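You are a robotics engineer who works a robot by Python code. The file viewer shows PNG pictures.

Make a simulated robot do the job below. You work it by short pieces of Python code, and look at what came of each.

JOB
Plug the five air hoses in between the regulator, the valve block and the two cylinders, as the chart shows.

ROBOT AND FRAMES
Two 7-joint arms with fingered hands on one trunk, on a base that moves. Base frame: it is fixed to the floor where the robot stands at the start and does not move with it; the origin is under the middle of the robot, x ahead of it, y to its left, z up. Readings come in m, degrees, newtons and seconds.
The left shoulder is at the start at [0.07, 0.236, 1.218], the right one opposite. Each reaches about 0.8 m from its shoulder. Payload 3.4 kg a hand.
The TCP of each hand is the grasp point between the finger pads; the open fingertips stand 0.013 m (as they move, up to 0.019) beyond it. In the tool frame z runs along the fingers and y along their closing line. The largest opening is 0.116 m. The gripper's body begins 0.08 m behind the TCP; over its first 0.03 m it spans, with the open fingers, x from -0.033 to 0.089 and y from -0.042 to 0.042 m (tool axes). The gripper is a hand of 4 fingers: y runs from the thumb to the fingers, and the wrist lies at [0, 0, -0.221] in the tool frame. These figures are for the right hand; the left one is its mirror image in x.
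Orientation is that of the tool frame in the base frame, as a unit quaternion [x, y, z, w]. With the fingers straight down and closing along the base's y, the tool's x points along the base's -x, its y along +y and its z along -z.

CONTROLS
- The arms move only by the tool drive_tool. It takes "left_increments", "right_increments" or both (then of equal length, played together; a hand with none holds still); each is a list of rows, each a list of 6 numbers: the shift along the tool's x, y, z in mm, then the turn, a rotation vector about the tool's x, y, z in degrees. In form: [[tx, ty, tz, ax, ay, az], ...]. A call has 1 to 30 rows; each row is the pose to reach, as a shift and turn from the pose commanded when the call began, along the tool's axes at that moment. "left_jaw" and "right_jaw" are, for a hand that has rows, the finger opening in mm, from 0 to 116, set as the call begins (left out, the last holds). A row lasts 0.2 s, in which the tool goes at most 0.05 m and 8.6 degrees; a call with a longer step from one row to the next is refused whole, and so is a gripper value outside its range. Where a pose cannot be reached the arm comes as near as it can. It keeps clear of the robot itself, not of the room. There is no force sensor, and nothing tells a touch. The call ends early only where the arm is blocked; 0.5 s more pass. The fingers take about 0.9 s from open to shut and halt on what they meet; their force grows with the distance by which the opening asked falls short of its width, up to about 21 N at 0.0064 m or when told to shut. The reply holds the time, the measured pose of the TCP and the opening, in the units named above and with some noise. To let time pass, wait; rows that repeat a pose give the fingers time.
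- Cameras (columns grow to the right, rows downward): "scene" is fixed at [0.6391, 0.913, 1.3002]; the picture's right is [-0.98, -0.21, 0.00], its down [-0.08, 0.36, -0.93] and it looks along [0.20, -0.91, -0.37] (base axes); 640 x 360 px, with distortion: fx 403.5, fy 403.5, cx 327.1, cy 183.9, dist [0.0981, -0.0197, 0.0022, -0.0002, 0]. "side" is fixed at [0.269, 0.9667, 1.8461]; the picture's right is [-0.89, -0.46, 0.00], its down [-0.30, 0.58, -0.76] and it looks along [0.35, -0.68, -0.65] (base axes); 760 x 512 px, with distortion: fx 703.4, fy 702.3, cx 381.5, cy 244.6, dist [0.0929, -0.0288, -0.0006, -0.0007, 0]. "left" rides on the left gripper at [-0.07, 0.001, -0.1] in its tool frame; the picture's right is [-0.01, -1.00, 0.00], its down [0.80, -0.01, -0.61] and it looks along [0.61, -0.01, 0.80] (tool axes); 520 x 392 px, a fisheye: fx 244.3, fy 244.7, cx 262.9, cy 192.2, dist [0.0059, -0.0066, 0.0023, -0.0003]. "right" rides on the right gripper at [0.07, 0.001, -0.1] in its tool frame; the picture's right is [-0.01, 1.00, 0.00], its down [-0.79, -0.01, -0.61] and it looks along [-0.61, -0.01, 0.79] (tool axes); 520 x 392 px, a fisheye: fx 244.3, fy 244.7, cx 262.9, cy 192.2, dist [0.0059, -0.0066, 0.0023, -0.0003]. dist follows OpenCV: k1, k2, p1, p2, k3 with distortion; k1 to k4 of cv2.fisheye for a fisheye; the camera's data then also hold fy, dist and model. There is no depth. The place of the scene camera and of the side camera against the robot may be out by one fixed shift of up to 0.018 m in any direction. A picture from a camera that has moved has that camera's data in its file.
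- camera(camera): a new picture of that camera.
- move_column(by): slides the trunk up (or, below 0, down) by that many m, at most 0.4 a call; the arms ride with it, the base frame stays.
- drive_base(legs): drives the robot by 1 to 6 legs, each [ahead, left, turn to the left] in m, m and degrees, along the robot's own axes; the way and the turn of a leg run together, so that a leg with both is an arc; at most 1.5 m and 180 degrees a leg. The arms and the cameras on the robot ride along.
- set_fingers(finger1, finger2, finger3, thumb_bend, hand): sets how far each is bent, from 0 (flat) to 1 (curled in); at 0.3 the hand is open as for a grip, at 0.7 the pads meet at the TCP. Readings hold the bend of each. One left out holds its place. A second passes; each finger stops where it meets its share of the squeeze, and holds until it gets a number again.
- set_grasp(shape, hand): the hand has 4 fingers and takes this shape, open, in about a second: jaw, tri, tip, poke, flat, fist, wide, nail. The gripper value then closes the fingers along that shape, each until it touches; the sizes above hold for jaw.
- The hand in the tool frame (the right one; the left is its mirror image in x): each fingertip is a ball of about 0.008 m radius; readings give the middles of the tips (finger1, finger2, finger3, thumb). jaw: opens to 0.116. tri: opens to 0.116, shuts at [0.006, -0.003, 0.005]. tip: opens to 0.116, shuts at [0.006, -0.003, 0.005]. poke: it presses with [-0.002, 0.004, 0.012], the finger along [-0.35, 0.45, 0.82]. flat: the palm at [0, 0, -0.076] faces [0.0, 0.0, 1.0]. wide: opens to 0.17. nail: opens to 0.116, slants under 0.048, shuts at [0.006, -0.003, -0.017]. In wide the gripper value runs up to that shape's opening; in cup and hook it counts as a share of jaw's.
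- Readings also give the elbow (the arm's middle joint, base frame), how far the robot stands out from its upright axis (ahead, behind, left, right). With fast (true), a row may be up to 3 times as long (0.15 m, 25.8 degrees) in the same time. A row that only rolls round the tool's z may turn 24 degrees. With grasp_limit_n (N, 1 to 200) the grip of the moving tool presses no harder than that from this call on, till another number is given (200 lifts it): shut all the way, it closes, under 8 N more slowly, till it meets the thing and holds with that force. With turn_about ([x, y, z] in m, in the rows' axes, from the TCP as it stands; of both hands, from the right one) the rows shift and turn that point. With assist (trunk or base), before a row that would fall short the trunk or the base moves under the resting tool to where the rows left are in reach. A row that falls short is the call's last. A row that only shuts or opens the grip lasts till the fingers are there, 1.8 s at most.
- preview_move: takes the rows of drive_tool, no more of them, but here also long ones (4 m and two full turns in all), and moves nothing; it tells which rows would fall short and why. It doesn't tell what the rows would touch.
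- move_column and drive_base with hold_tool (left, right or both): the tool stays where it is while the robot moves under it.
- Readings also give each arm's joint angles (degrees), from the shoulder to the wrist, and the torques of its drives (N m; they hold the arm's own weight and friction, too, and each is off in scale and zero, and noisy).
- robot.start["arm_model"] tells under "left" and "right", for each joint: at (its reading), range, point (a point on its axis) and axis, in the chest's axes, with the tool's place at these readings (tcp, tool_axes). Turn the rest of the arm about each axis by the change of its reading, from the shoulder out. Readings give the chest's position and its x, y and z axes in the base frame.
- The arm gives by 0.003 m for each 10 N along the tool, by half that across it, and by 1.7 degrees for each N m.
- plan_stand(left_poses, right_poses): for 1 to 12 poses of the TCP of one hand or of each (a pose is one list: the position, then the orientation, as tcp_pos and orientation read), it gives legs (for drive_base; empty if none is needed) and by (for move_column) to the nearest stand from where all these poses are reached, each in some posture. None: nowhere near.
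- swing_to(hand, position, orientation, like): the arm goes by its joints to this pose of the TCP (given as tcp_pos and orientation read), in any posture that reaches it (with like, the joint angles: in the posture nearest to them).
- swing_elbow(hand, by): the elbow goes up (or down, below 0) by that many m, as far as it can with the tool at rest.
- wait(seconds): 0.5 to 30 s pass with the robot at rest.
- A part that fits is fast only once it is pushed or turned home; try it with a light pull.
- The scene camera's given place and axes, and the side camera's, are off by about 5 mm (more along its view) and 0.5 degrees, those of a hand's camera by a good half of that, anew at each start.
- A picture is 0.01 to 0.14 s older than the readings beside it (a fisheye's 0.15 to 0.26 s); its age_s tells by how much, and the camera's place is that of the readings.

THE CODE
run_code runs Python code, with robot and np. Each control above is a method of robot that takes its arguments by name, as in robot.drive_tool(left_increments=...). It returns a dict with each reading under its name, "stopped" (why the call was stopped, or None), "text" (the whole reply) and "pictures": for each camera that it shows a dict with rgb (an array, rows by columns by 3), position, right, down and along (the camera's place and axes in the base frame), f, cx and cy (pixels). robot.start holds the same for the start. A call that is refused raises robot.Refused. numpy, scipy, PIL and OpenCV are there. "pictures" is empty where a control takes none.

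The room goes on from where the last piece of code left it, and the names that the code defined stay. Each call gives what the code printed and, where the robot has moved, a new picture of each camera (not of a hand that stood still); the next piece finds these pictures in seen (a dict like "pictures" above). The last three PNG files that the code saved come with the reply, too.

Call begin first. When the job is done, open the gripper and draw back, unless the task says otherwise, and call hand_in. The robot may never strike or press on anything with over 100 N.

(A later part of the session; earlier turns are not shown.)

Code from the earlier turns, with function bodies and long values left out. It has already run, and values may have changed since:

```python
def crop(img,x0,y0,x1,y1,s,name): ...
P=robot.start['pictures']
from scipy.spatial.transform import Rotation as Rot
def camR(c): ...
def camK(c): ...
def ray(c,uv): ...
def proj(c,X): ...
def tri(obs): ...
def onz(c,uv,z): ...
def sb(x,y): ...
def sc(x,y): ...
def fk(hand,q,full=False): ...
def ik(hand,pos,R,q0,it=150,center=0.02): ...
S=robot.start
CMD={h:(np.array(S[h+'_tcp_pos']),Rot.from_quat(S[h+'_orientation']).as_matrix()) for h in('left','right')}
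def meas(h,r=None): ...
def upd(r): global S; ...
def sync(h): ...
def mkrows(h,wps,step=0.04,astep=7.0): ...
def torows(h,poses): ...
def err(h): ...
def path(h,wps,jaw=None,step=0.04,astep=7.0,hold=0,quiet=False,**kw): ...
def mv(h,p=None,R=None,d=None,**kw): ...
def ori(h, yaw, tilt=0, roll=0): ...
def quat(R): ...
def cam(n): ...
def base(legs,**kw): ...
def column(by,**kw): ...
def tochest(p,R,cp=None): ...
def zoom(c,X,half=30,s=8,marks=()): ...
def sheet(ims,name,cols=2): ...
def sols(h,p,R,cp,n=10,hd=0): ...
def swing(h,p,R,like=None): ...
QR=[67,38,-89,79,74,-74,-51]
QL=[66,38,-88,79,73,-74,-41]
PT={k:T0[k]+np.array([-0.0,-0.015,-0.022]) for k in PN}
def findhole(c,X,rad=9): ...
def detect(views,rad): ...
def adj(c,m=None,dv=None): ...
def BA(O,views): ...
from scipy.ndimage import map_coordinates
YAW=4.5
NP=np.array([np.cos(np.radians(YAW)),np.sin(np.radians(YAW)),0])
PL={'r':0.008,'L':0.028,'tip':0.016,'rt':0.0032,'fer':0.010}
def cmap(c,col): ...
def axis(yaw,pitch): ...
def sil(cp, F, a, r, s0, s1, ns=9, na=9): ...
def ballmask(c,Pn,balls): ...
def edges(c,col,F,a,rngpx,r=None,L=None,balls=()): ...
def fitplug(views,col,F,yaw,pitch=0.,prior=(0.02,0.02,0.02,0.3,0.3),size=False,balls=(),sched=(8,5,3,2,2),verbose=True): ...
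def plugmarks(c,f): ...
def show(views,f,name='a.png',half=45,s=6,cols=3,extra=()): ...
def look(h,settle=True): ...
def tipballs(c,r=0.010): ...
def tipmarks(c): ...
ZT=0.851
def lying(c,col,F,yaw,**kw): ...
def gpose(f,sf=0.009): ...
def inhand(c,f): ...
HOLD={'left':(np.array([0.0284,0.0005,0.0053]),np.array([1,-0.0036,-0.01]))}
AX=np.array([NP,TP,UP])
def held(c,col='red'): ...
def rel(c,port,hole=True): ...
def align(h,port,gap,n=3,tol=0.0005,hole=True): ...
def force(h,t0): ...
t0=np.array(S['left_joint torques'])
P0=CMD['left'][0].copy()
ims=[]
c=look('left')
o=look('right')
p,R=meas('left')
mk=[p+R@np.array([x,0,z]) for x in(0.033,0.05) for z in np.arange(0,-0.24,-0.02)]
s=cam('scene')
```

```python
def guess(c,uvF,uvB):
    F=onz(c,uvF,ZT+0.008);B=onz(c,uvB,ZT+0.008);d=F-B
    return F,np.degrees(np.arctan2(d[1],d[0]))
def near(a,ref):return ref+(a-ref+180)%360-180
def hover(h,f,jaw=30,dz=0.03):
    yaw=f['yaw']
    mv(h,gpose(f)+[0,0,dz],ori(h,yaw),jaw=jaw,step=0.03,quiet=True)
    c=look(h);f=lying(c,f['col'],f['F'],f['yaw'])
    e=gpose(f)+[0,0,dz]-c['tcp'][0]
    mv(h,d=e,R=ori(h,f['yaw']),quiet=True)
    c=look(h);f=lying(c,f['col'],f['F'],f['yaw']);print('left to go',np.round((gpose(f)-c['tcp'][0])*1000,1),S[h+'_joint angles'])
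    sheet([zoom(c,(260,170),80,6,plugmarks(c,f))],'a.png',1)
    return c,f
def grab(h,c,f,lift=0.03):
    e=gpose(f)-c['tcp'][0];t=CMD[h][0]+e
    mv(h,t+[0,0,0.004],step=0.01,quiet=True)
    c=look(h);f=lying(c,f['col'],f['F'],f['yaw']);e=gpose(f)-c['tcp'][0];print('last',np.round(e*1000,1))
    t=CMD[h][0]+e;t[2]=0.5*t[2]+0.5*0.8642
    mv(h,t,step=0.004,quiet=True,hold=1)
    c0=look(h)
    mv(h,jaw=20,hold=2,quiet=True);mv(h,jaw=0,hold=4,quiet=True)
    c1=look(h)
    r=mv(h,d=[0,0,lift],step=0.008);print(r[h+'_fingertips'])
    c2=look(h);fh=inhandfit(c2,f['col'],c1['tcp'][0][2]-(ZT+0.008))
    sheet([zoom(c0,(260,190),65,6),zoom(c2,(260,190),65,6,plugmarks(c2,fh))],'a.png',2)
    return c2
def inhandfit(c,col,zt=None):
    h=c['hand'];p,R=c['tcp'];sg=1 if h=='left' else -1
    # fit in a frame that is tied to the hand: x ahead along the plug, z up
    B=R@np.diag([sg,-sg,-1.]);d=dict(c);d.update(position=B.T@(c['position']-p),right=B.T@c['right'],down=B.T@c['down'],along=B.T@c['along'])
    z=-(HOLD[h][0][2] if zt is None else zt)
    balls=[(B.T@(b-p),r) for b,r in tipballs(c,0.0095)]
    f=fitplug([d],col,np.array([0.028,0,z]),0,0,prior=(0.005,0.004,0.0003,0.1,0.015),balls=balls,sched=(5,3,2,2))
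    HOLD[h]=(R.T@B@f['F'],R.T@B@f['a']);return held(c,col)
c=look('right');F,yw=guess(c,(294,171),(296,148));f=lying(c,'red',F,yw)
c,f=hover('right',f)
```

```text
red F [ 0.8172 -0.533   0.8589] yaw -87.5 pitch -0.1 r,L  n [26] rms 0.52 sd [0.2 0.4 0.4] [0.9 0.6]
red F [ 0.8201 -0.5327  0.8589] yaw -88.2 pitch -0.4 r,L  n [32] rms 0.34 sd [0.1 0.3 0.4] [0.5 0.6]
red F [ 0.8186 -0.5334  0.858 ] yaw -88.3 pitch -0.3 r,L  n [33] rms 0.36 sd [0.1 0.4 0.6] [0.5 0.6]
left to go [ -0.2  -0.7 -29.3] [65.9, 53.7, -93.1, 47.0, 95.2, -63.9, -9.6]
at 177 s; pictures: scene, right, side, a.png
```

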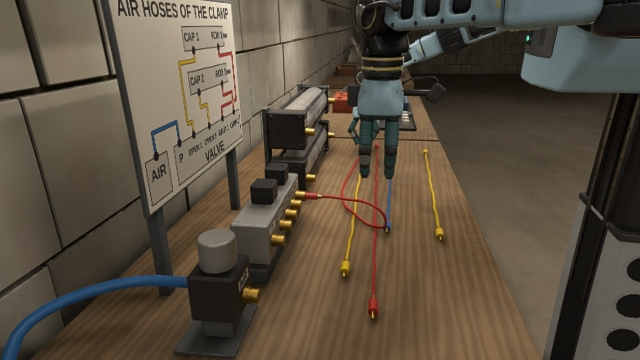

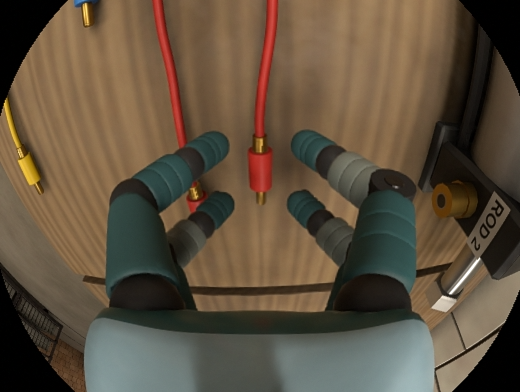

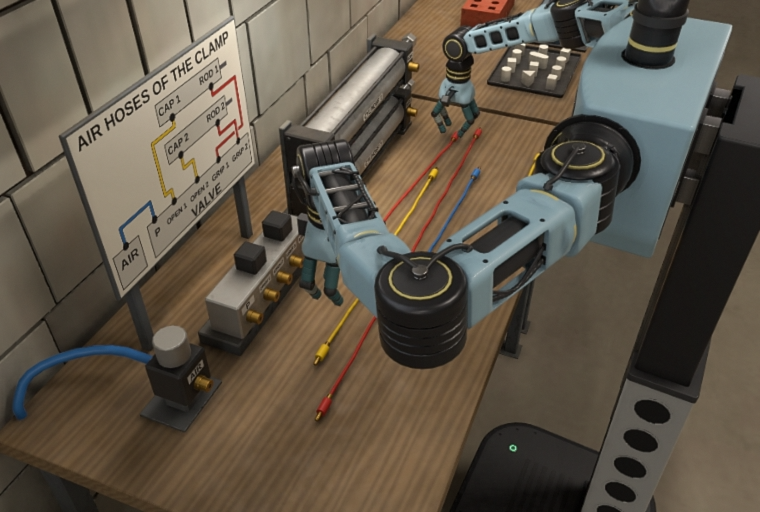

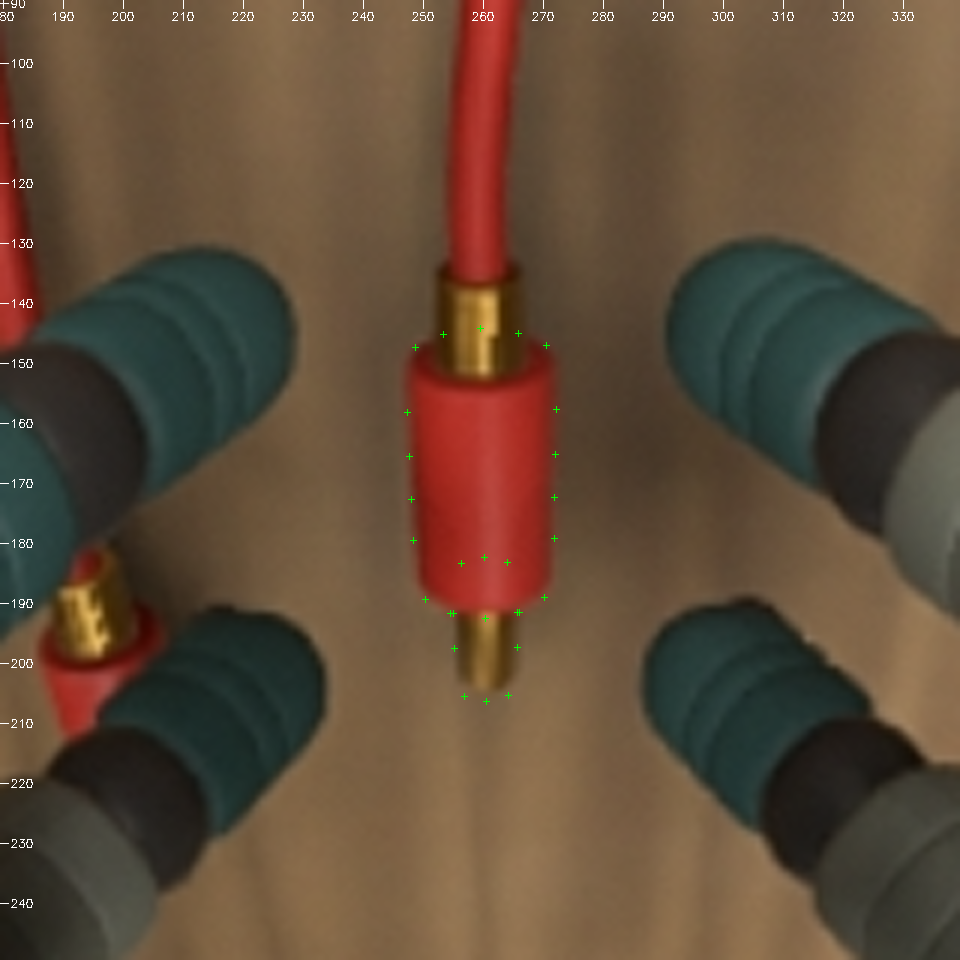

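```python
s=cam('side')
for uv in[(503,352),(519,357),(521,345)]:print('foot',onz(s,uv,0.02))
for z in(0.22,0.3):
    print([onz(s,uv,z) for uv in[(490,450),(520,424),(560,427),(600,438),(458,508)]])
for uv in[(177,89),(157,95),(385,76),(438,83)]:print('foot by hand cam',onz(P['right'],uv,0.0))
for uv in[(253,5),(300,15),(347,5)]:print('base by hand cam',onz(P['right'],uv,0.2),onz(P['right'],uv,0.3))
def reach(h,p,R,cp,Q=None):
    q,e,ea,m=ik(h,np.array(p)-np.array(cp),R,Q or(QR if h=='right' else QL));return np.round(q),round(e*1000,1),round(m)
for cz in(1.22,1.27,1.32):
  for by in(-0.25,-0.33):
    for bx in (0.315,0.36):
      print(cz,by,bx,reach('right',PT['R2']-0.027*NP,ori('right',YAW,0,35),[bx,by,cz]))
print(ori('right',YAW,0,35))
```

```text
foot [ 0.6314 -0.6235  0.02  ]
foot [ 0.5767 -0.6276  0.02  ]
foot [ 0.5879 -0.6815  0.02  ]
[array([ 0.5076, -0.1143,  0.22  ]), array([ 0.464 , -0.2284,  0.22  ]), array([ 0.3658, -0.2698,  0.22  ]), array([ 0.263, -0.286,  0.22 ]), array([0.5203, 0.0745, 0.22  ])]
[array([ 0.4959, -0.0611,  0.3   ]), array([ 0.4544, -0.1696,  0.3   ]), array([ 0.3611, -0.209 ,  0.3   ]), array([ 0.2633, -0.2244,  0.3   ]), array([0.5079, 0.1184, 0.3   ])]
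foot by hand cam [ 0.5858 -0.6395  0.    ]
foot by hand cam [ 0.6065 -0.7668  0.    ]
foot by hand cam [0.4958 0.5211 0.    ]
foot by hand cam [ 0.474  0.916 -0.   ]
base by hand cam [ 0.1826 -0.2018  0.2   ] [ 0.1938 -0.1983  0.3   ]
base by hand cam [ 0.2253 -0.0063  0.2   ] [ 0.2326 -0.0205  0.3   ]
base by hand cam [0.1564 0.1977 0.2   ] [0.1699 0.1651 0.3   ]
1.22 -0.25 0.315 (array([ 64.,  33., -57.,  38.,  97., -88., -96.]), np.float64(0.0), 27)
1.22 -0.25 0.36 (array([ 56.,  46., -57.,  63., 102., -83., -87.]), np.float64(0.0), 32)
1.22 -0.33 0.315 (array([ 62.,  30., -58.,  50.,  96., -82., -84.]), np.float64(0.0), 33)
1.22 -0.33 0.36 (array([ 56.,  41., -59.,  70.,  98., -78., -76.]), np.float64(0.0), 37)
1.27 -0.25 0.315 (array([  63.,   24.,  -49.,   21.,   88.,  -86., -107.]), np.float64(0.0), 19)
1.27 -0.25 0.36 (array([ 51.,  41., -54.,  56.,  98., -81., -93.]), np.float64(0.0), 34)
1.27 -0.33 0.315 (array([ 59.,  24., -54.,  40.,  91., -80., -92.]), np.float64(0.0), 35)
1.27 -0.33 0.36 (array([ 51.,  37., -56.,  64.,  95., -76., -82.]), np.float64(0.0), 39)
1.32 -0.25 0.315 (array([  65.,   16.,  -48.,    4.,   87.,  -82., -118.]), np.float64(15.6), 2)
1.32 -0.25 0.36 (array([  49.,   34.,  -50.,   44.,   93.,  -80., -100.]), np.float64(0.0), 35)
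1.32 -0.33 0.315 (array([  62.,   11.,  -45.,   11.,   82.,  -78., -108.]), np.float64(0.6), 9)
1.32 -0.33 0.36 (array([ 47.,  31., -53.,  54.,  91., -74., -89.]), np.float64(0.0), 41)
[[-0.9969 -0.0643 -0.045 ]
 [-0.0785  0.8166  0.5718]
 [ 0.      0.5736 -0.8192]]
at 177 s; pictures: none, as the robot has not moved
```

```python
mv('right',[0.72,-0.28,1.06],ori('right',-60),quiet=True)
base([[0.04,-0.28,0]]);column(-0.05)
mv('right',gpose(f)+[0,0,0.10],ori('right',f['yaw']))
c,f=hover('right',f)
```

```text
base [0.3502, -0.279, -0.0] [0.3535, -0.28, 1.3297] [0.7375, 0.0189, 1.0792] [0.7578, -0.561, 1.0606]
chest [0.3535, -0.2793, 1.2773] [0.7366, 0.0203, 1.0301] [0.7572, -0.5599, 1.011]
right at [ 0.8168 -0.5055  0.9644] err [-1.  -0.1  0.4] [ 0.3 -0.2 -0. ] w 0.0314 q [79.2, 53.6, -92.9, 103.3, 80.9, -79.8, 48.8]
red F [ 0.8181 -0.5335  0.8581] yaw -88.1 pitch -0.2 r,L  n [32] rms 0.33 sd [0.1 0.4 0.6] [0.5 0.6]
red F [ 0.8178 -0.5337  0.8586] yaw -88.1 pitch -0.3 r,L  n [33] rms 0.29 sd [0.1 0.3 0.4] [0.5 0.6]
left to go [ -0.5  -0.4 -31.4] [71.9, 50.2, -95.2, 97.1, 75.6, -72.3, 47.8]
at 188 s; pictures: scene, left, side, a.png
```

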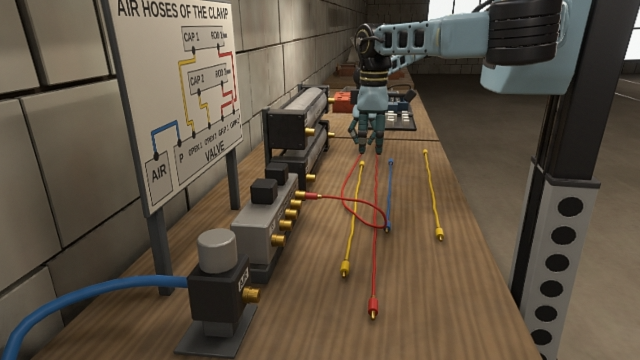

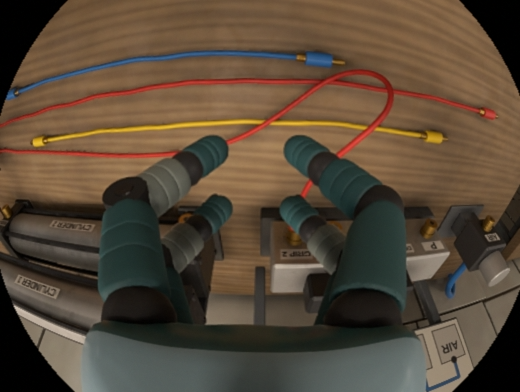

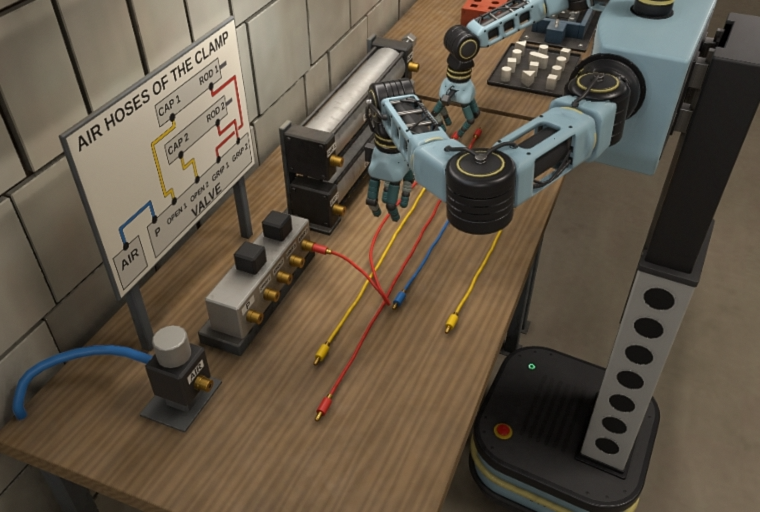

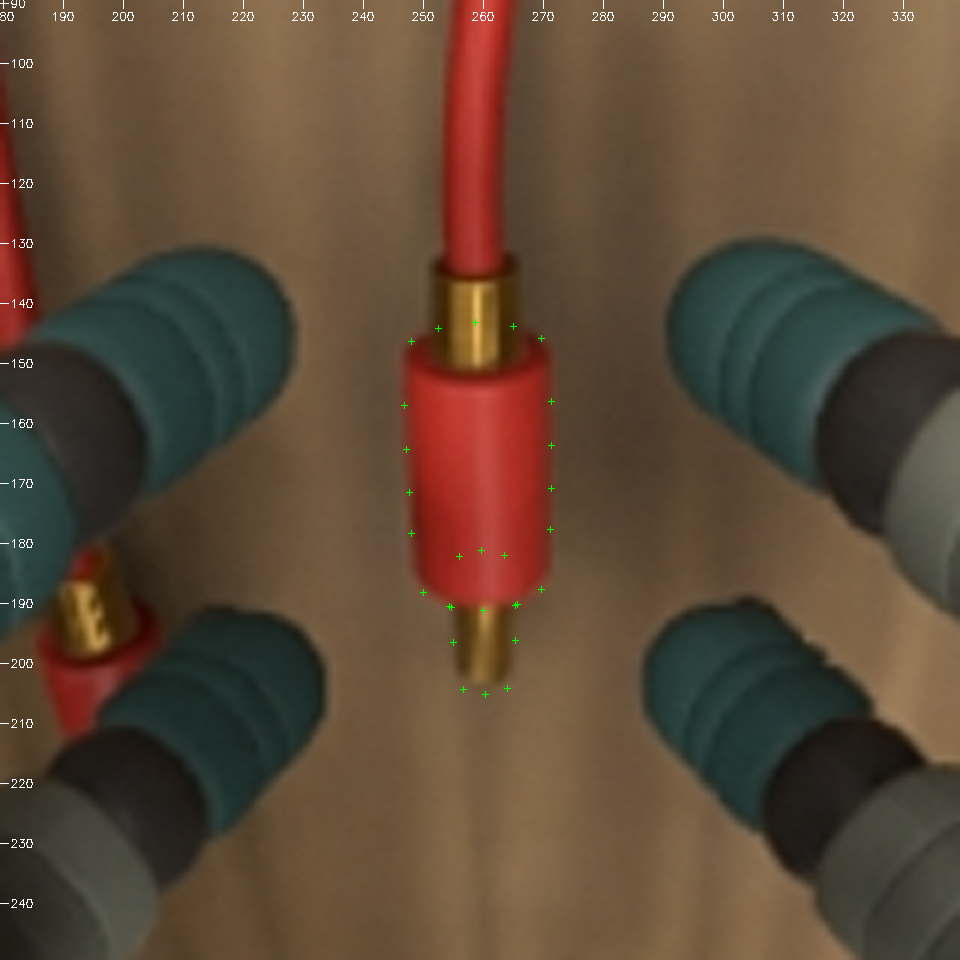

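```python
c=grab('right',c,f);print(HOLD)
```

```text
red F [ 0.8196 -0.5333  0.8589] yaw -88.3 pitch -0.5 r,L  n [32] rms 0.30 sd [0.1 0.3 0.3] [0.4 0.7]
last [ 0.6 -0.5 -4.3]
right at [ 0.819  -0.5067  0.8937] err [ 1.5 -0.5 -0.3] [ 0.3 -0.2 -0.1] w 0.001 q [72.0, 50.1, -95.9, 96.8, 75.6, -71.7, 47.8]
[[0.0185, 0.0097, 0.0045], [-0.0191, 0.0118, 0.0044], [-0.0198, -0.0127, 0.0037], [0.0179, -0.0072, 0.007]]
red F [ 0.0275 -0.0013 -0.0055] yaw -5.0 pitch 0.2 r,L  n [18] rms 0.27 sd [0.3 0.2 0.3] [0.7 0.8]
{'left': (array([0.0284, 0.0005, 0.0053]), array([ 1.    , -0.0036, -0.01  ])), 'right': (array([-0.0275, -0.0013,  0.0055]), array([-0.9962, -0.0867, -0.0041]))}
at 196 s; pictures: scene, right, side, a.png
```

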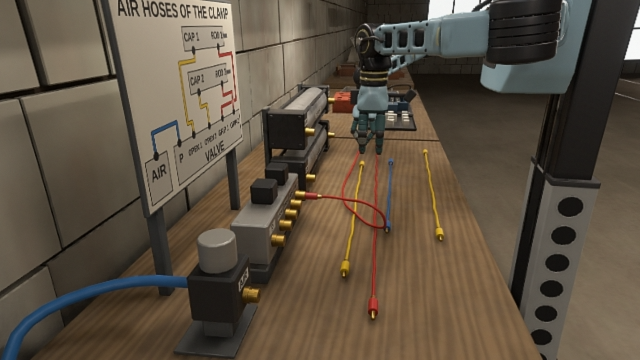

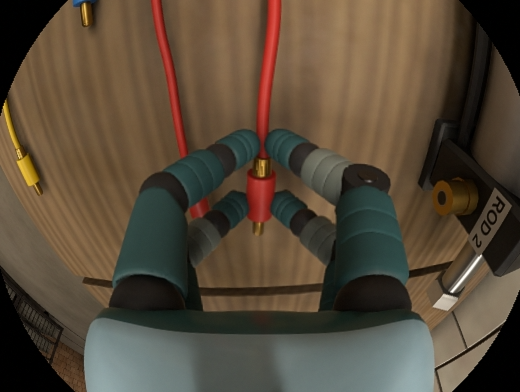

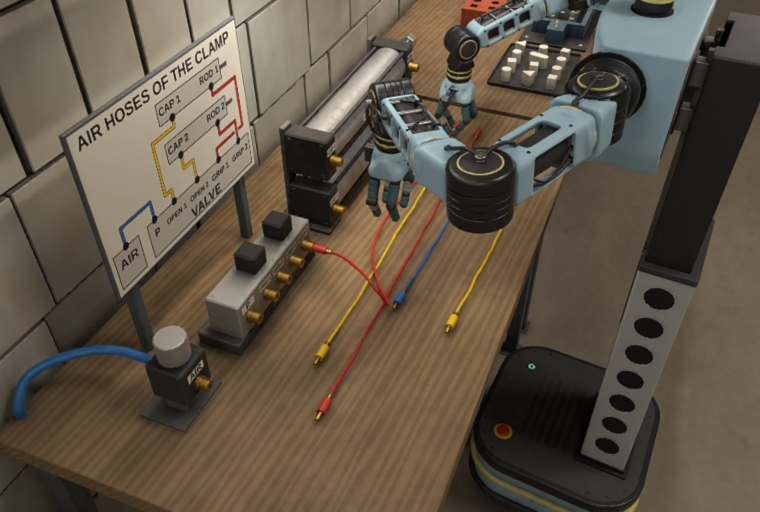

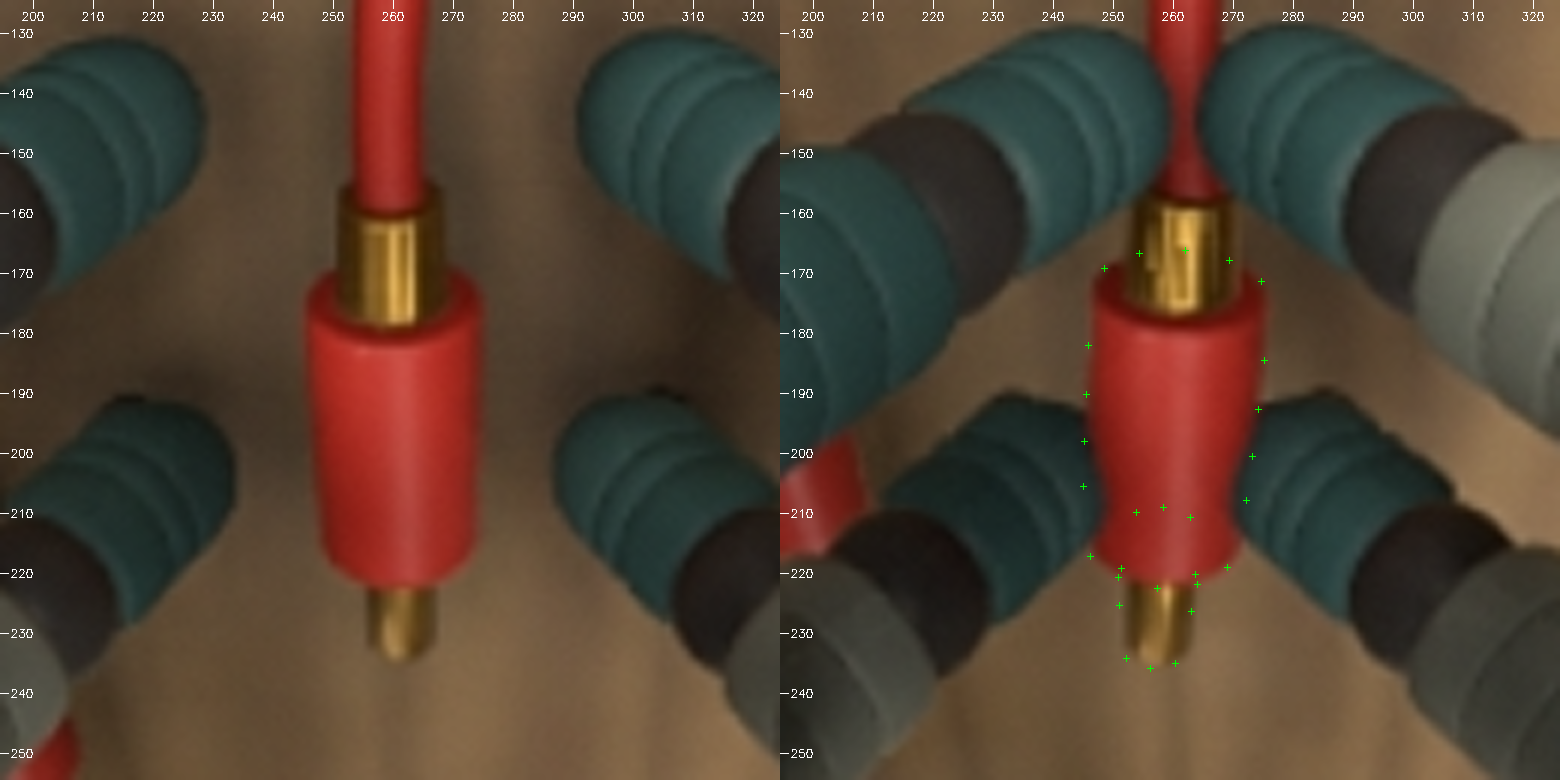

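```python
def latshift(c,F,a,r,ss,rngmm=2.0):
    v=c['position']-F;e2=np.cross(a,v);e2/=np.linalg.norm(e2);img=c['rgb'].astype(np.float32)
    ds=np.arange(-rngmm,rngmm+.01,0.05)*1e-3;best=None
    for rr in(r-0.0003,r,r+0.0003):
        sc_=np.zeros(len(ds))
        for sg in(1,-1):
            vals=[]
            for off in(-0.0006,0.0006):
                Pn=(F+np.array(ss)[None,:,None]*a+(ds[:,None,None]+sg*(rr+off))*e2).reshape(-1,3);uv=proj(c,Pn)
                px=np.stack([map_coordinates(img[...,k],[uv[:,1],uv[:,0]],order=1) for k in range(3)],1).reshape(len(ds),len(ss),3)
                vals.append(np.log(px+8).mean(1))
            sc_+=np.sqrt(np.linalg.norm(vals[0]-vals[1],axis=1))
        if best is None or sc_.max()>best[0]:best=(sc_.max(),ds[np.argmax(sc_)],rr)
    return best[1]*e2,best
def refit(c,col,zt=None):
    f=inhandfit(c,col,zt);h=c['hand'];p,R=c['tcp']
    d1,b1=latshift(c,f['F'],f['a'],0.0037,np.linspace(0.008,0.012,5),1.5)
    print('tip shift %.2f mm (score %.2f)'%(b1[1]*1000,b1[0]))
    A=f['F']+f['a']*0.010+0.8*d1;B=f['F']-f['a']*0.024;a=(A-B)/np.linalg.norm(A-B)
    HOLD[h]=(R.T@(B+a*0.024-p),R.T@a);print('hold',HOLD[h]);return held(c,col)
def aimR(h,roll=0):
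    R=ori(h,YAW,0,roll);a=R@HOLD[h][1];a/=np.linalg.norm(a);v=np.cross(a,NP)
    return Rot.from_rotvec(v/np.linalg.norm(v)*np.arcsin(np.linalg.norm(v))).as_matrix()@R
def aim(h,port,gap,roll=0):
    R=aimR(h,roll);return PT[port]-NP*(gap+PL['tip'])-R@HOLD[h][0],R
fh=refit(c,'red')
p,R=aim('right','R2',0.07,35)
path('right',[([0.80,-0.50,0.93],ori('right',-60)),([0.79,-0.505,0.935],ori('right',YAW)),(p+[0,0,0.01],R)],step=0.02,astep=5)
ca=look('right');fh=refit(ca,'red')
mv('right',*aim('right','R2',0.03,35),step=0.015);cb=look('right');fh=refit(cb,'red');rel(ca,'R2');rel(cb,'R2')
sheet([zoom(ca,(260,230),70,6,plugmarks(ca,held(ca))+[PT['R2']]),zoom(cb,(260,230),70,6,plugmarks(cb,fh)+[PT['R2']])],'a.png',2)
```

```text
red F [ 0.0276 -0.0013 -0.0056] yaw -4.9 pitch 0.2 r,L  n [18] rms 0.27 sd [0.3 0.2 0.3] [0.7 0.8]
tip shift -0.30 mm (score 1.96)
hold (array([-0.0276, -0.0012,  0.0056]), array([-0.9969, -0.0792, -0.0047]))
right at [ 0.8148 -0.52    0.9169] err [ 1.6 -0.2 -2.1] [-0.1  0.  -0.1] w 0.0009 q [64.6, 62.7, -88.0, 87.1, 116.6, -60.6, -89.3]
red F [ 0.0287 -0.0006 -0.0077] yaw -3.2 pitch 0.1 r,L  n [17] rms 0.45 sd [0.6 0.4 0.6] [1.2 0.8]
tip shift 0.15 mm (score 2.01)
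hold (array([-0.0287, -0.0007,  0.0077]), array([-0.9982, -0.0593, -0.0012]))
right at [ 0.8527 -0.519   0.9099] err [ 0.7 -1.1 -0.8] [ 0.1 -0.3 -0.1] w 0.0009 q [66.6, 54.7, -89.2, 74.7, 119.5, -62.9, -92.6]
red F [ 0.0289  0.0001 -0.008 ] yaw -1.2 pitch 0.1 r,L  n [19] rms 0.33 sd [0.3 0.3 0.3] [0.8 0.8]
tip shift 0.75 mm (score 1.37)
hold (array([-0.0289, -0.0003,  0.008 ]), array([-0.9993, -0.0378, -0.0022]))
tip-port (along,left,up) mm [-67.2   1.5   7.8] yaw 1.8 pitch 1.3 hole off [0.1 0.5 0.5]
tip-port (along,left,up) mm [-29.1   0.1  -0.5] yaw 0.9 pitch 1.0 hole off [-0.2  0.3 -0.2]
at 204 s; pictures: scene, right, side, a.png
```

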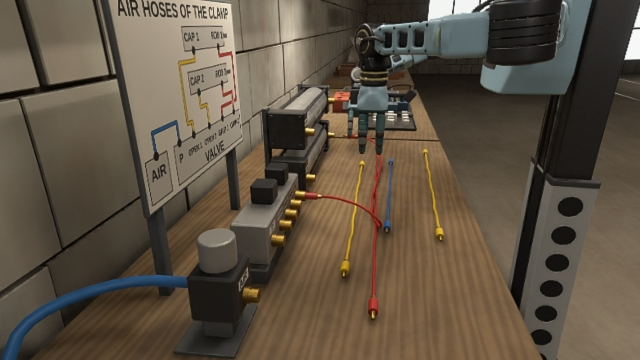

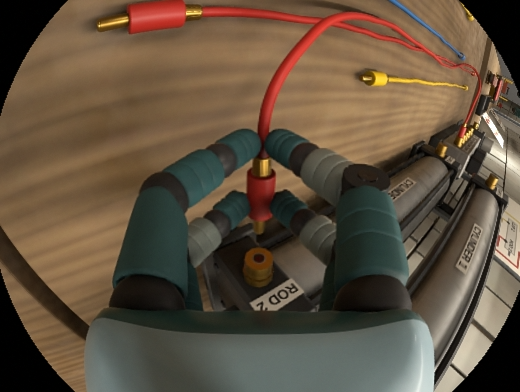

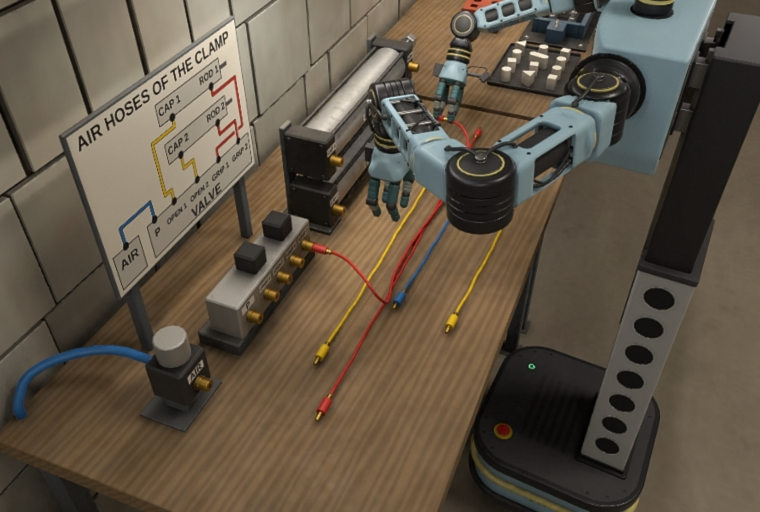

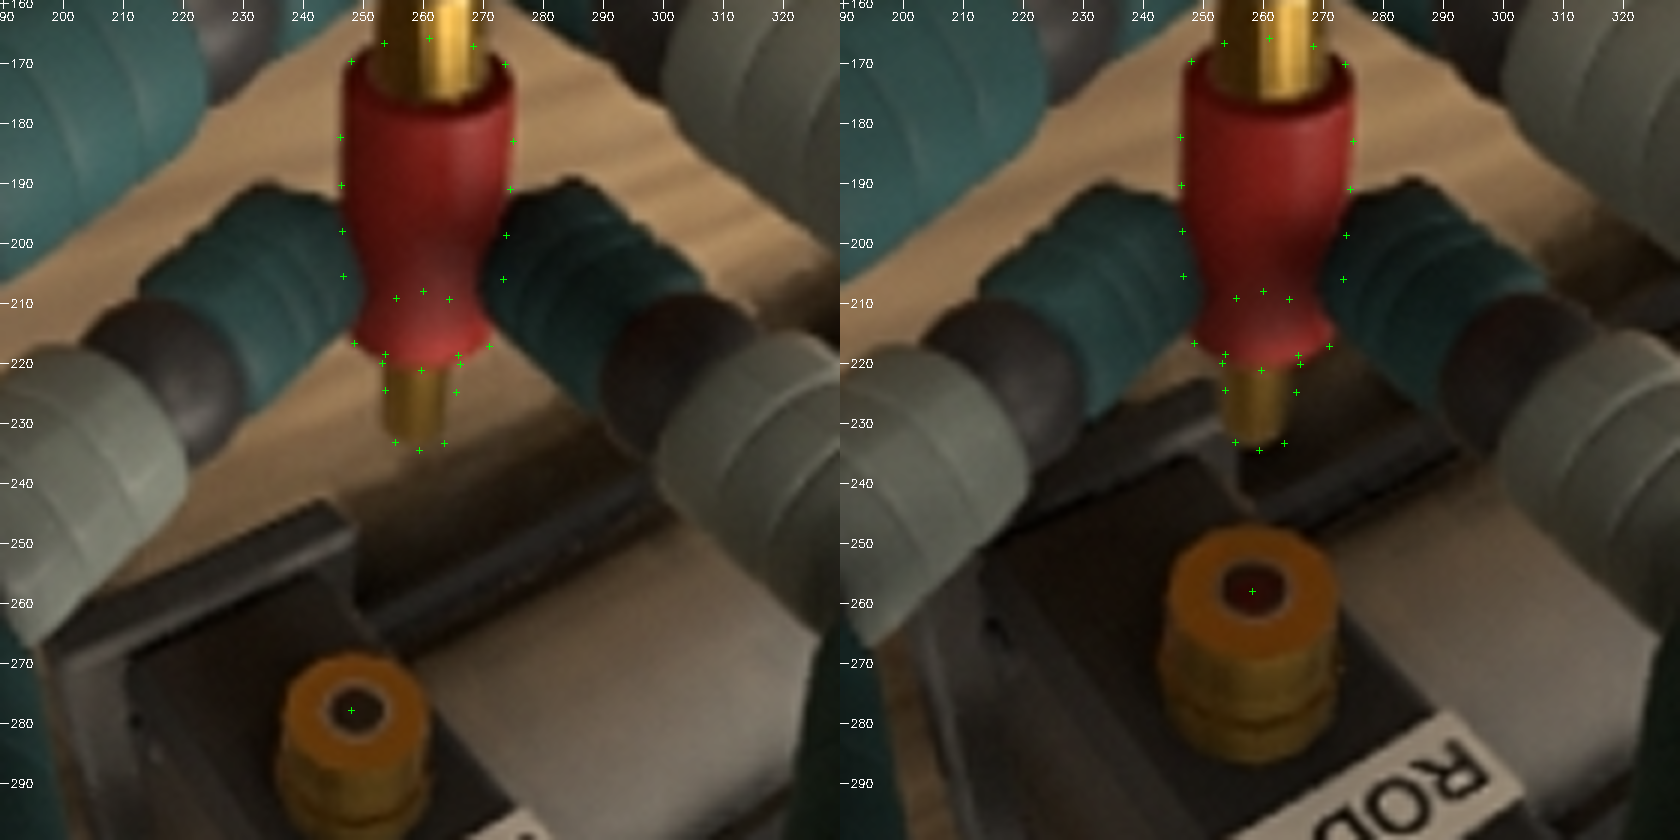

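```python
PL['rt']=0.0035
def inhandfit(c,col,zt=None):
    h=c['hand'];p,R=c['tcp'];sg=1 if h=='left' else -1
    B=R@np.diag([sg,-sg,-1.]);d=dict(c);d.update(position=B.T@(c['position']-p),right=B.T@c['right'],down=B.T@c['down'],along=B.T@c['along'])
    z=-(HOLD[h][0][2] if zt is None else zt)
    balls=[(B.T@(b-p),r) for b,r in tipballs(c,0.0095)]
    f=fitplug([d],col,np.array([0.028,0,z]),0,0,prior=(0.005,0.004,1e-6,0.1,1e-5),balls=balls,sched=(5,3,2,2))
    HOLD[h]=(R.T@B@f['F'],R.T@B@f['a']);return held(c,col)
def refit(c,col,zt=None):
    f=inhandfit(c,col,zt);h=c['hand'];p,R=c['tcp']
    d1,b1=latshift(c,f['F'],f['a'],0.0034,np.linspace(0.008,0.012,5),1.5)
    A=f['F']+f['a']*0.010+0.9*d1;B=f['F']-f['a']*0.024;a=(A-B)/np.linalg.norm(A-B)
    HOLD[h]=(R.T@(B+a*0.024-p),R.T@a);print('tip shift %.2f mm (score %.2f)'%(b1[1]*1000,b1[0]),'hold',HOLD[h]);return held(c,col)
refit(ca,'red',0.0055);refit(cb,'red',0.0055);refit(ca,'red',0.0055)
UPB=0.0004
def align(h,port,gap,n=3,tol=0.0005,hole=True):
    for i in range(n):
        c=look(h);e=rel(c,port,hole)-np.array([-gap,0,UPB])
        if np.abs(e[1:]).max()<tol and abs(e[0])<0.0015:break
        mv(h,d=-AX.T@e*(1 if i==0 else 0.7),step=0.01,quiet=True)
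        if i==n-1:c=look(h);rel(c,port,hole)
    return c
mv('right',*aim('right','R2',0.013,35),step=0.01)
c=align('right','R2',0.012,2)
sheet([zoom(c,(260,225),45,10,plugmarks(c,held(c))+[PT['R2'],held(c)['F']+held(c)['a']*0.028])],'a.png',1)
```

```text
red F [ 0.0267 -0.001  -0.0055] yaw -4.5 pitch -0.0 r,L  n [18] rms 0.86 sd [0.2 0.3 0. ] [0.9 0. ]
tip shift -0.45 mm (score 2.03) hold (array([-0.0267, -0.0007,  0.0055]), array([-0.9978, -0.0663, -0.0005]))
red F [ 0.0268  0.0006 -0.0055] yaw -0.1 pitch -0.0 r,L  n [18] rms 0.69 sd [0.2 0.3 0. ] [0.9 0. ]
tip shift 1.05 mm (score 1.42) hold (array([-0.0268, -0.0001,  0.0055]), array([-0.9995, -0.03  , -0.0004]))
red F [ 0.0267 -0.001  -0.0055] yaw -4.5 pitch -0.0 r,L  n [18] rms 0.86 sd [0.2 0.3 0. ] [0.9 0. ]
tip shift -0.45 mm (score 2.03) hold (array([-0.0267, -0.0007,  0.0055]), array([-0.9978, -0.0663, -0.0005]))
right at [ 0.8718 -0.5167  0.9078] err [ 0.9 -1.6 -1. ] [ 0.   0.1 -0.3] w 0.0009 q [66.7, 50.4, -88.3, 68.2, 119.8, -64.7, -94.2]
tip-port (along,left,up) mm [-12.1  -1.4  -1. ] yaw -0.3 pitch 0.1 hole off [ 0.1 -0.2 -0.1]
tip-port (along,left,up) mm [-12.   -0.1  -0.1] yaw 0.1 pitch -0.0 hole off [-0.3  0.7  0. ]
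at 207 s; pictures: scene, right, side, a.png
```

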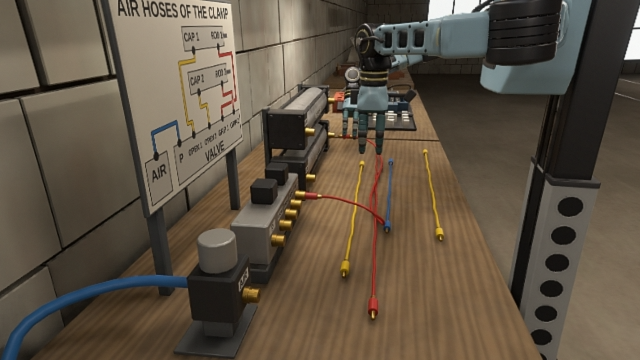

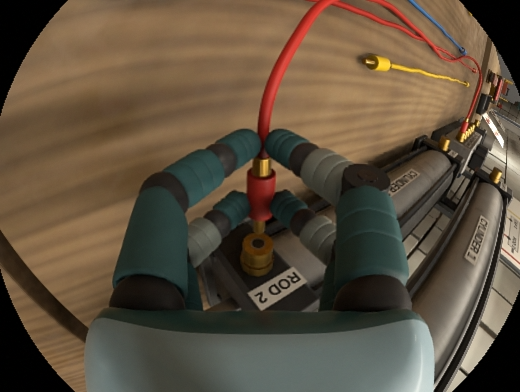

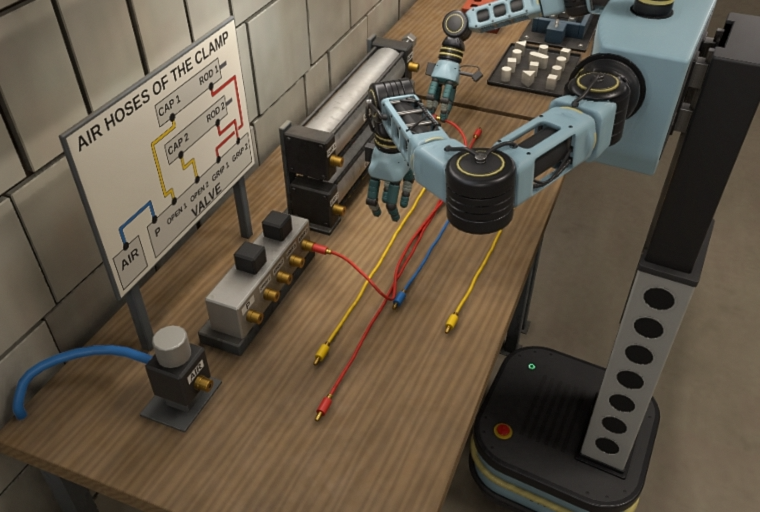

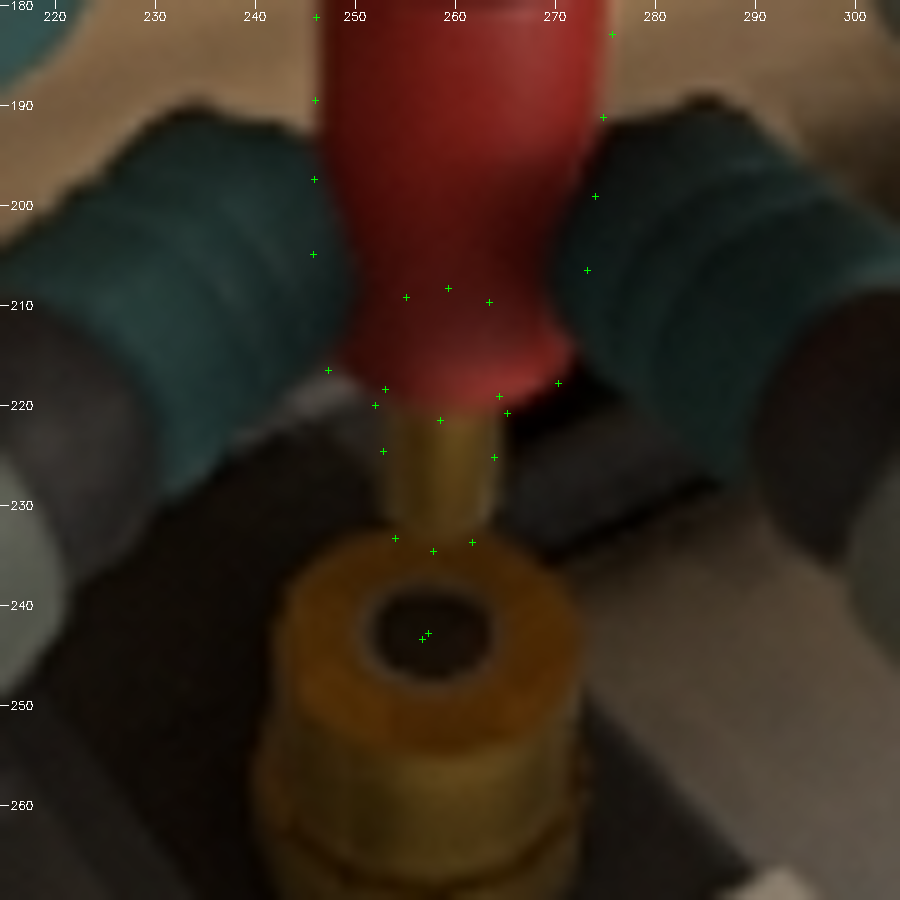

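```python
def push(h,port,c):
    global P0,t0
    gap=-rel(c,port,False)[0];P0=CMD[h][0]+NP*gap;ims=[];ok=False
    mv(h,P0-NP*0.003,step=0.004,quiet=True);t0=np.array(S[h+'_joint torques']);last=None
    for d in(0.003,0.008,0.014,0.018,0.021,0.023,0.025,0.027):
        if mv(h,P0+NP*d,step=0.002,quiet=True) is None:break
        c=look(h);e=rel(c,port,False);Fo=AX@force(h,t0)
        print('   cmd',d,'lag',np.round(AX@(c['tcp'][0]-CMD[h][0])*1000,1),'F',np.round(Fo,1))
        ims.append(zoom(c,(258,220),40,5))
        if d<=0.008 and Fo[0]>8:print('resists at the mouth');break
        if e[0]>0.0162 and Fo[0]>13:ok=True;break
        if Fo[0]>26:break
    sheet(ims,'a.png',4);return ok,d,e
def tug(h,port):
    ims=[]
    c=look(h);lag=AX@(c['tcp'][0]-CMD[h][0]);N=CMD[h][0]+NP*(lag[0]+0.0002)
    for d in(0,-0.0035,0):
        mv(h,N+NP*d,step=0.002,quiet=True);c=look(h);e=rel(c,port,False)
        print('   cmd',d,'lag',np.round(AX@(c['tcp'][0]-CMD[h][0])*1000,1),'F',np.round(AX@force(h,t0),1));ims.append(zoom(c,(258,220),40,5))
    mv(h,jaw=25,hold=3,quiet=True);c=look(h);ims.append(zoom(c,(258,220),40,5));sheet(ims,'b.png',4)
print(push('right','R2',c))
```

```text
tip-port (along,left,up) mm [-12.3   0.5  -0. ] yaw 0.1 pitch -0.0 
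tip-port (along,left,up) mm [3.5 1.4 0.6] yaw -0.1 pitch 0.0 
   cmd 0.003 lag [ 1.1  0.1 -0.8] F [ 0.3  0.3 -1.2]
tip-port (along,left,up) mm [6.6 0.1 0.7] yaw -0.1 pitch 0.1 
   cmd 0.008 lag [-0.8 -1.2 -0.7] F [ 3.5  0.5 -1.4]
tip-port (along,left,up) mm [10.8  0.7  0.8] yaw -0.0 pitch -0.0 
   cmd 0.014 lag [-2.5 -0.7 -0.6] F [11.9  2.6 -3.7]
tip-port (along,left,up) mm [11.5 -0.1  1.7] yaw 0.1 pitch -0.1 
   cmd 0.018 lag [-5.9 -1.5  0.4] F [16.5  2.2 -3.5]
tip-port (along,left,up) mm [15.7 -0.4  1.1] yaw 0.1 pitch -0.1 
   cmd 0.021 lag [-4.7 -1.9 -0.2] F [15.   2.9 -3.9]
tip-port (along,left,up) mm [15.9 -0.5  1.1] yaw 0.2 pitch -0.3 
   cmd 0.023 lag [-6.4 -2.  -0.1] F [18.6  2.6 -3.8]
tip-port (along,left,up) mm [15.9  0.8  1.7] yaw 0.2 pitch -0.4 
   cmd 0.025 lag [-8.4 -0.8  0.6] F [23.4  2.1 -4.1]
tip-port (along,left,up) mm [16.1  0.7  1.7] yaw 0.3 pitch -0.4 
   cmd 0.027 lag [-10.2  -0.9   0.7] F [25.8  2.  -3.7]
(False, 0.027, array([0.0161, 0.0007, 0.0017]))
at 218 s; pictures: scene, right, left, side, a.png
```

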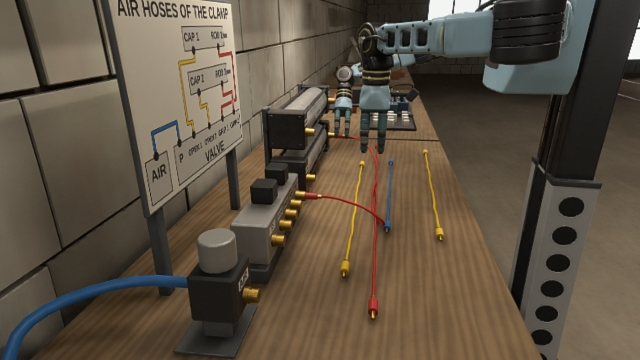

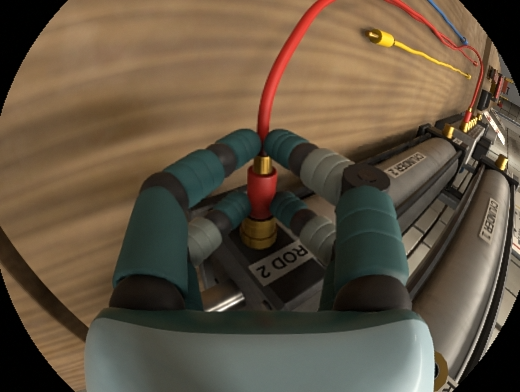

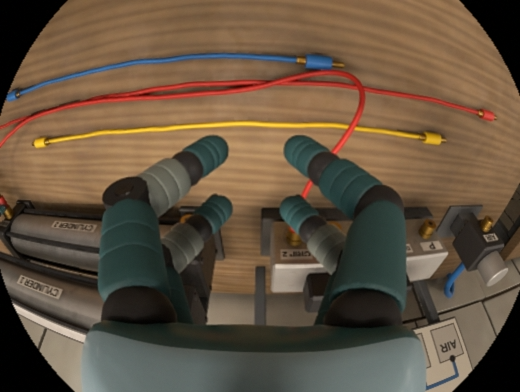

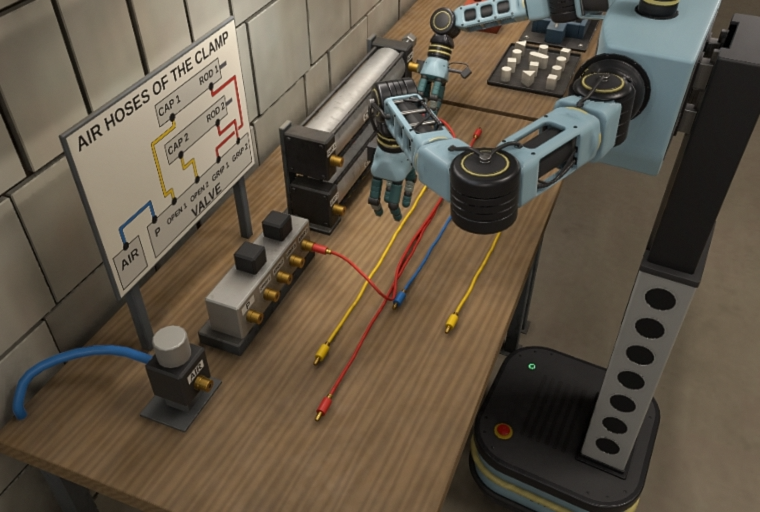

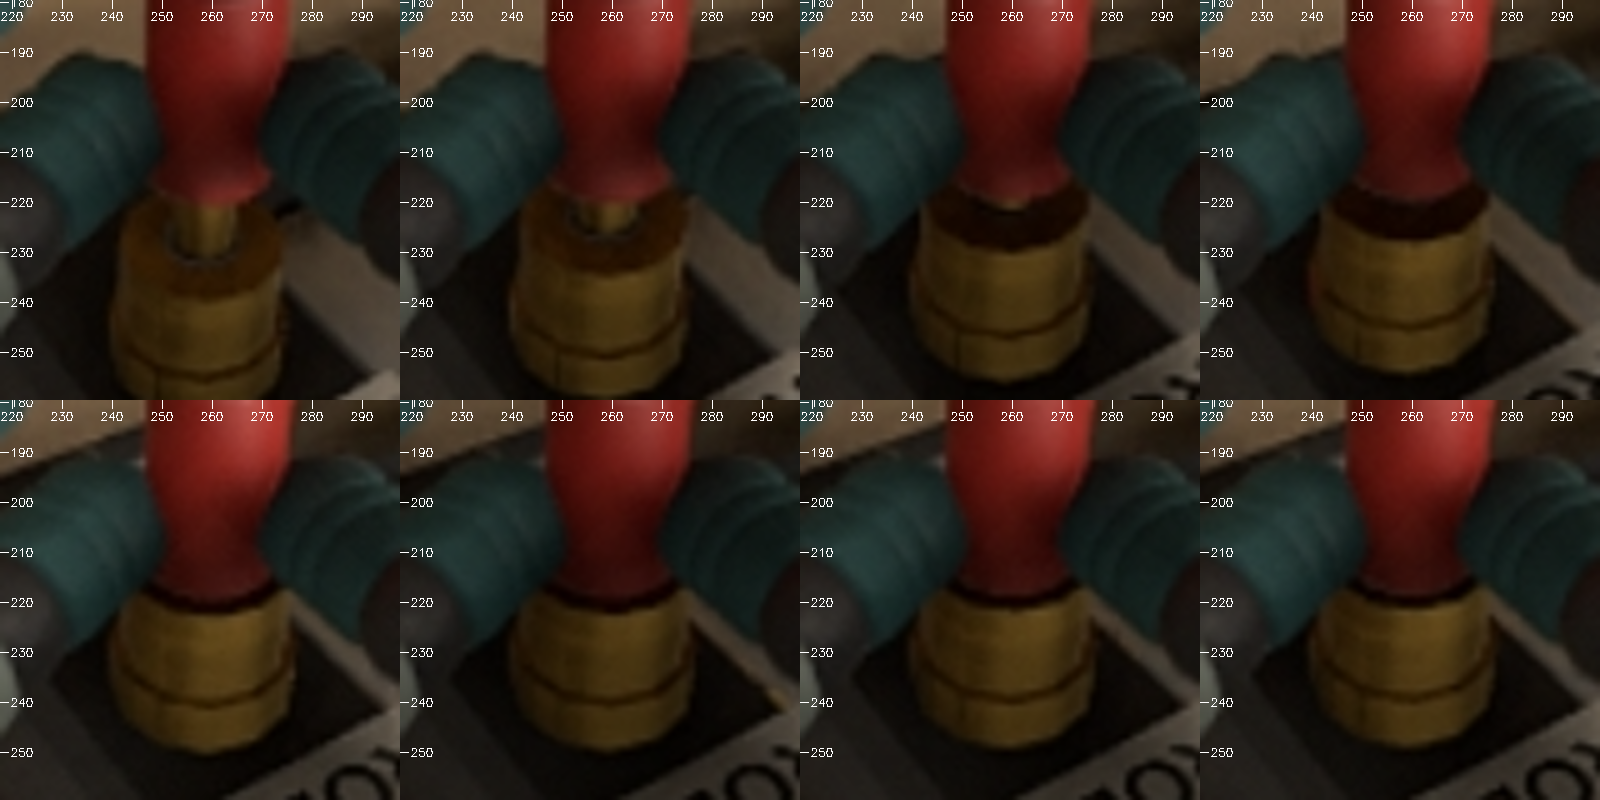

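```python
tug('right','R2')
def away(h,up=0.045,back=0.05):
    z=CMD[h][1][:,2]
    path(h,[(CMD[h][0]-z*0.03-NP*0.004,CMD[h][1]),(CMD[h][0]-z*(up+0.02)-NP*back,CMD[h][1])],step=0.012,quiet=True)
away('right')
mv('right',[0.76,-0.48,1.05],ori('right',YAW))
mv('left',[0.70,0.02,1.10])
```

```text
tip-port (along,left,up) mm [16.5 -0.4  1.7] yaw -0.2 pitch 0.0 
   cmd 0 lag [ 0.1 -1.6  0.3] F [ 2.9  2.5 -1.5]
tip-port (along,left,up) mm [15.2  0.2  2.3] yaw -0.3 pitch 0.1 
   cmd -0.0035 lag [ 2.3 -1.   0.8] F [-4.3  2.3 -0.7]
tip-port (along,left,up) mm [16.1 -0.   2.7] yaw -0.1 pitch 0.1 
   cmd 0 lag [-0.3 -1.3  1.3] F [ 5.2  1.9 -3. ]
right at [ 0.7588 -0.4802  1.0497] err [-1.2 -0.2 -0.3] [-0.1 -0.1 -0. ] w 0.0253 q [90.4, 58.5, -91.9, 120.4, 89.1, -88.5, -32.5]
left at [0.7004 0.0211 1.0994] err [ 0.4  1.1 -0.6] [-0.1 -0.1 -0. ] w 0.0256 q [92.2, 84.8, -83.4, 132.5, 95.8, -96.0, -37.2]
at 229 s; pictures: scene, right, left, side, b.png
```

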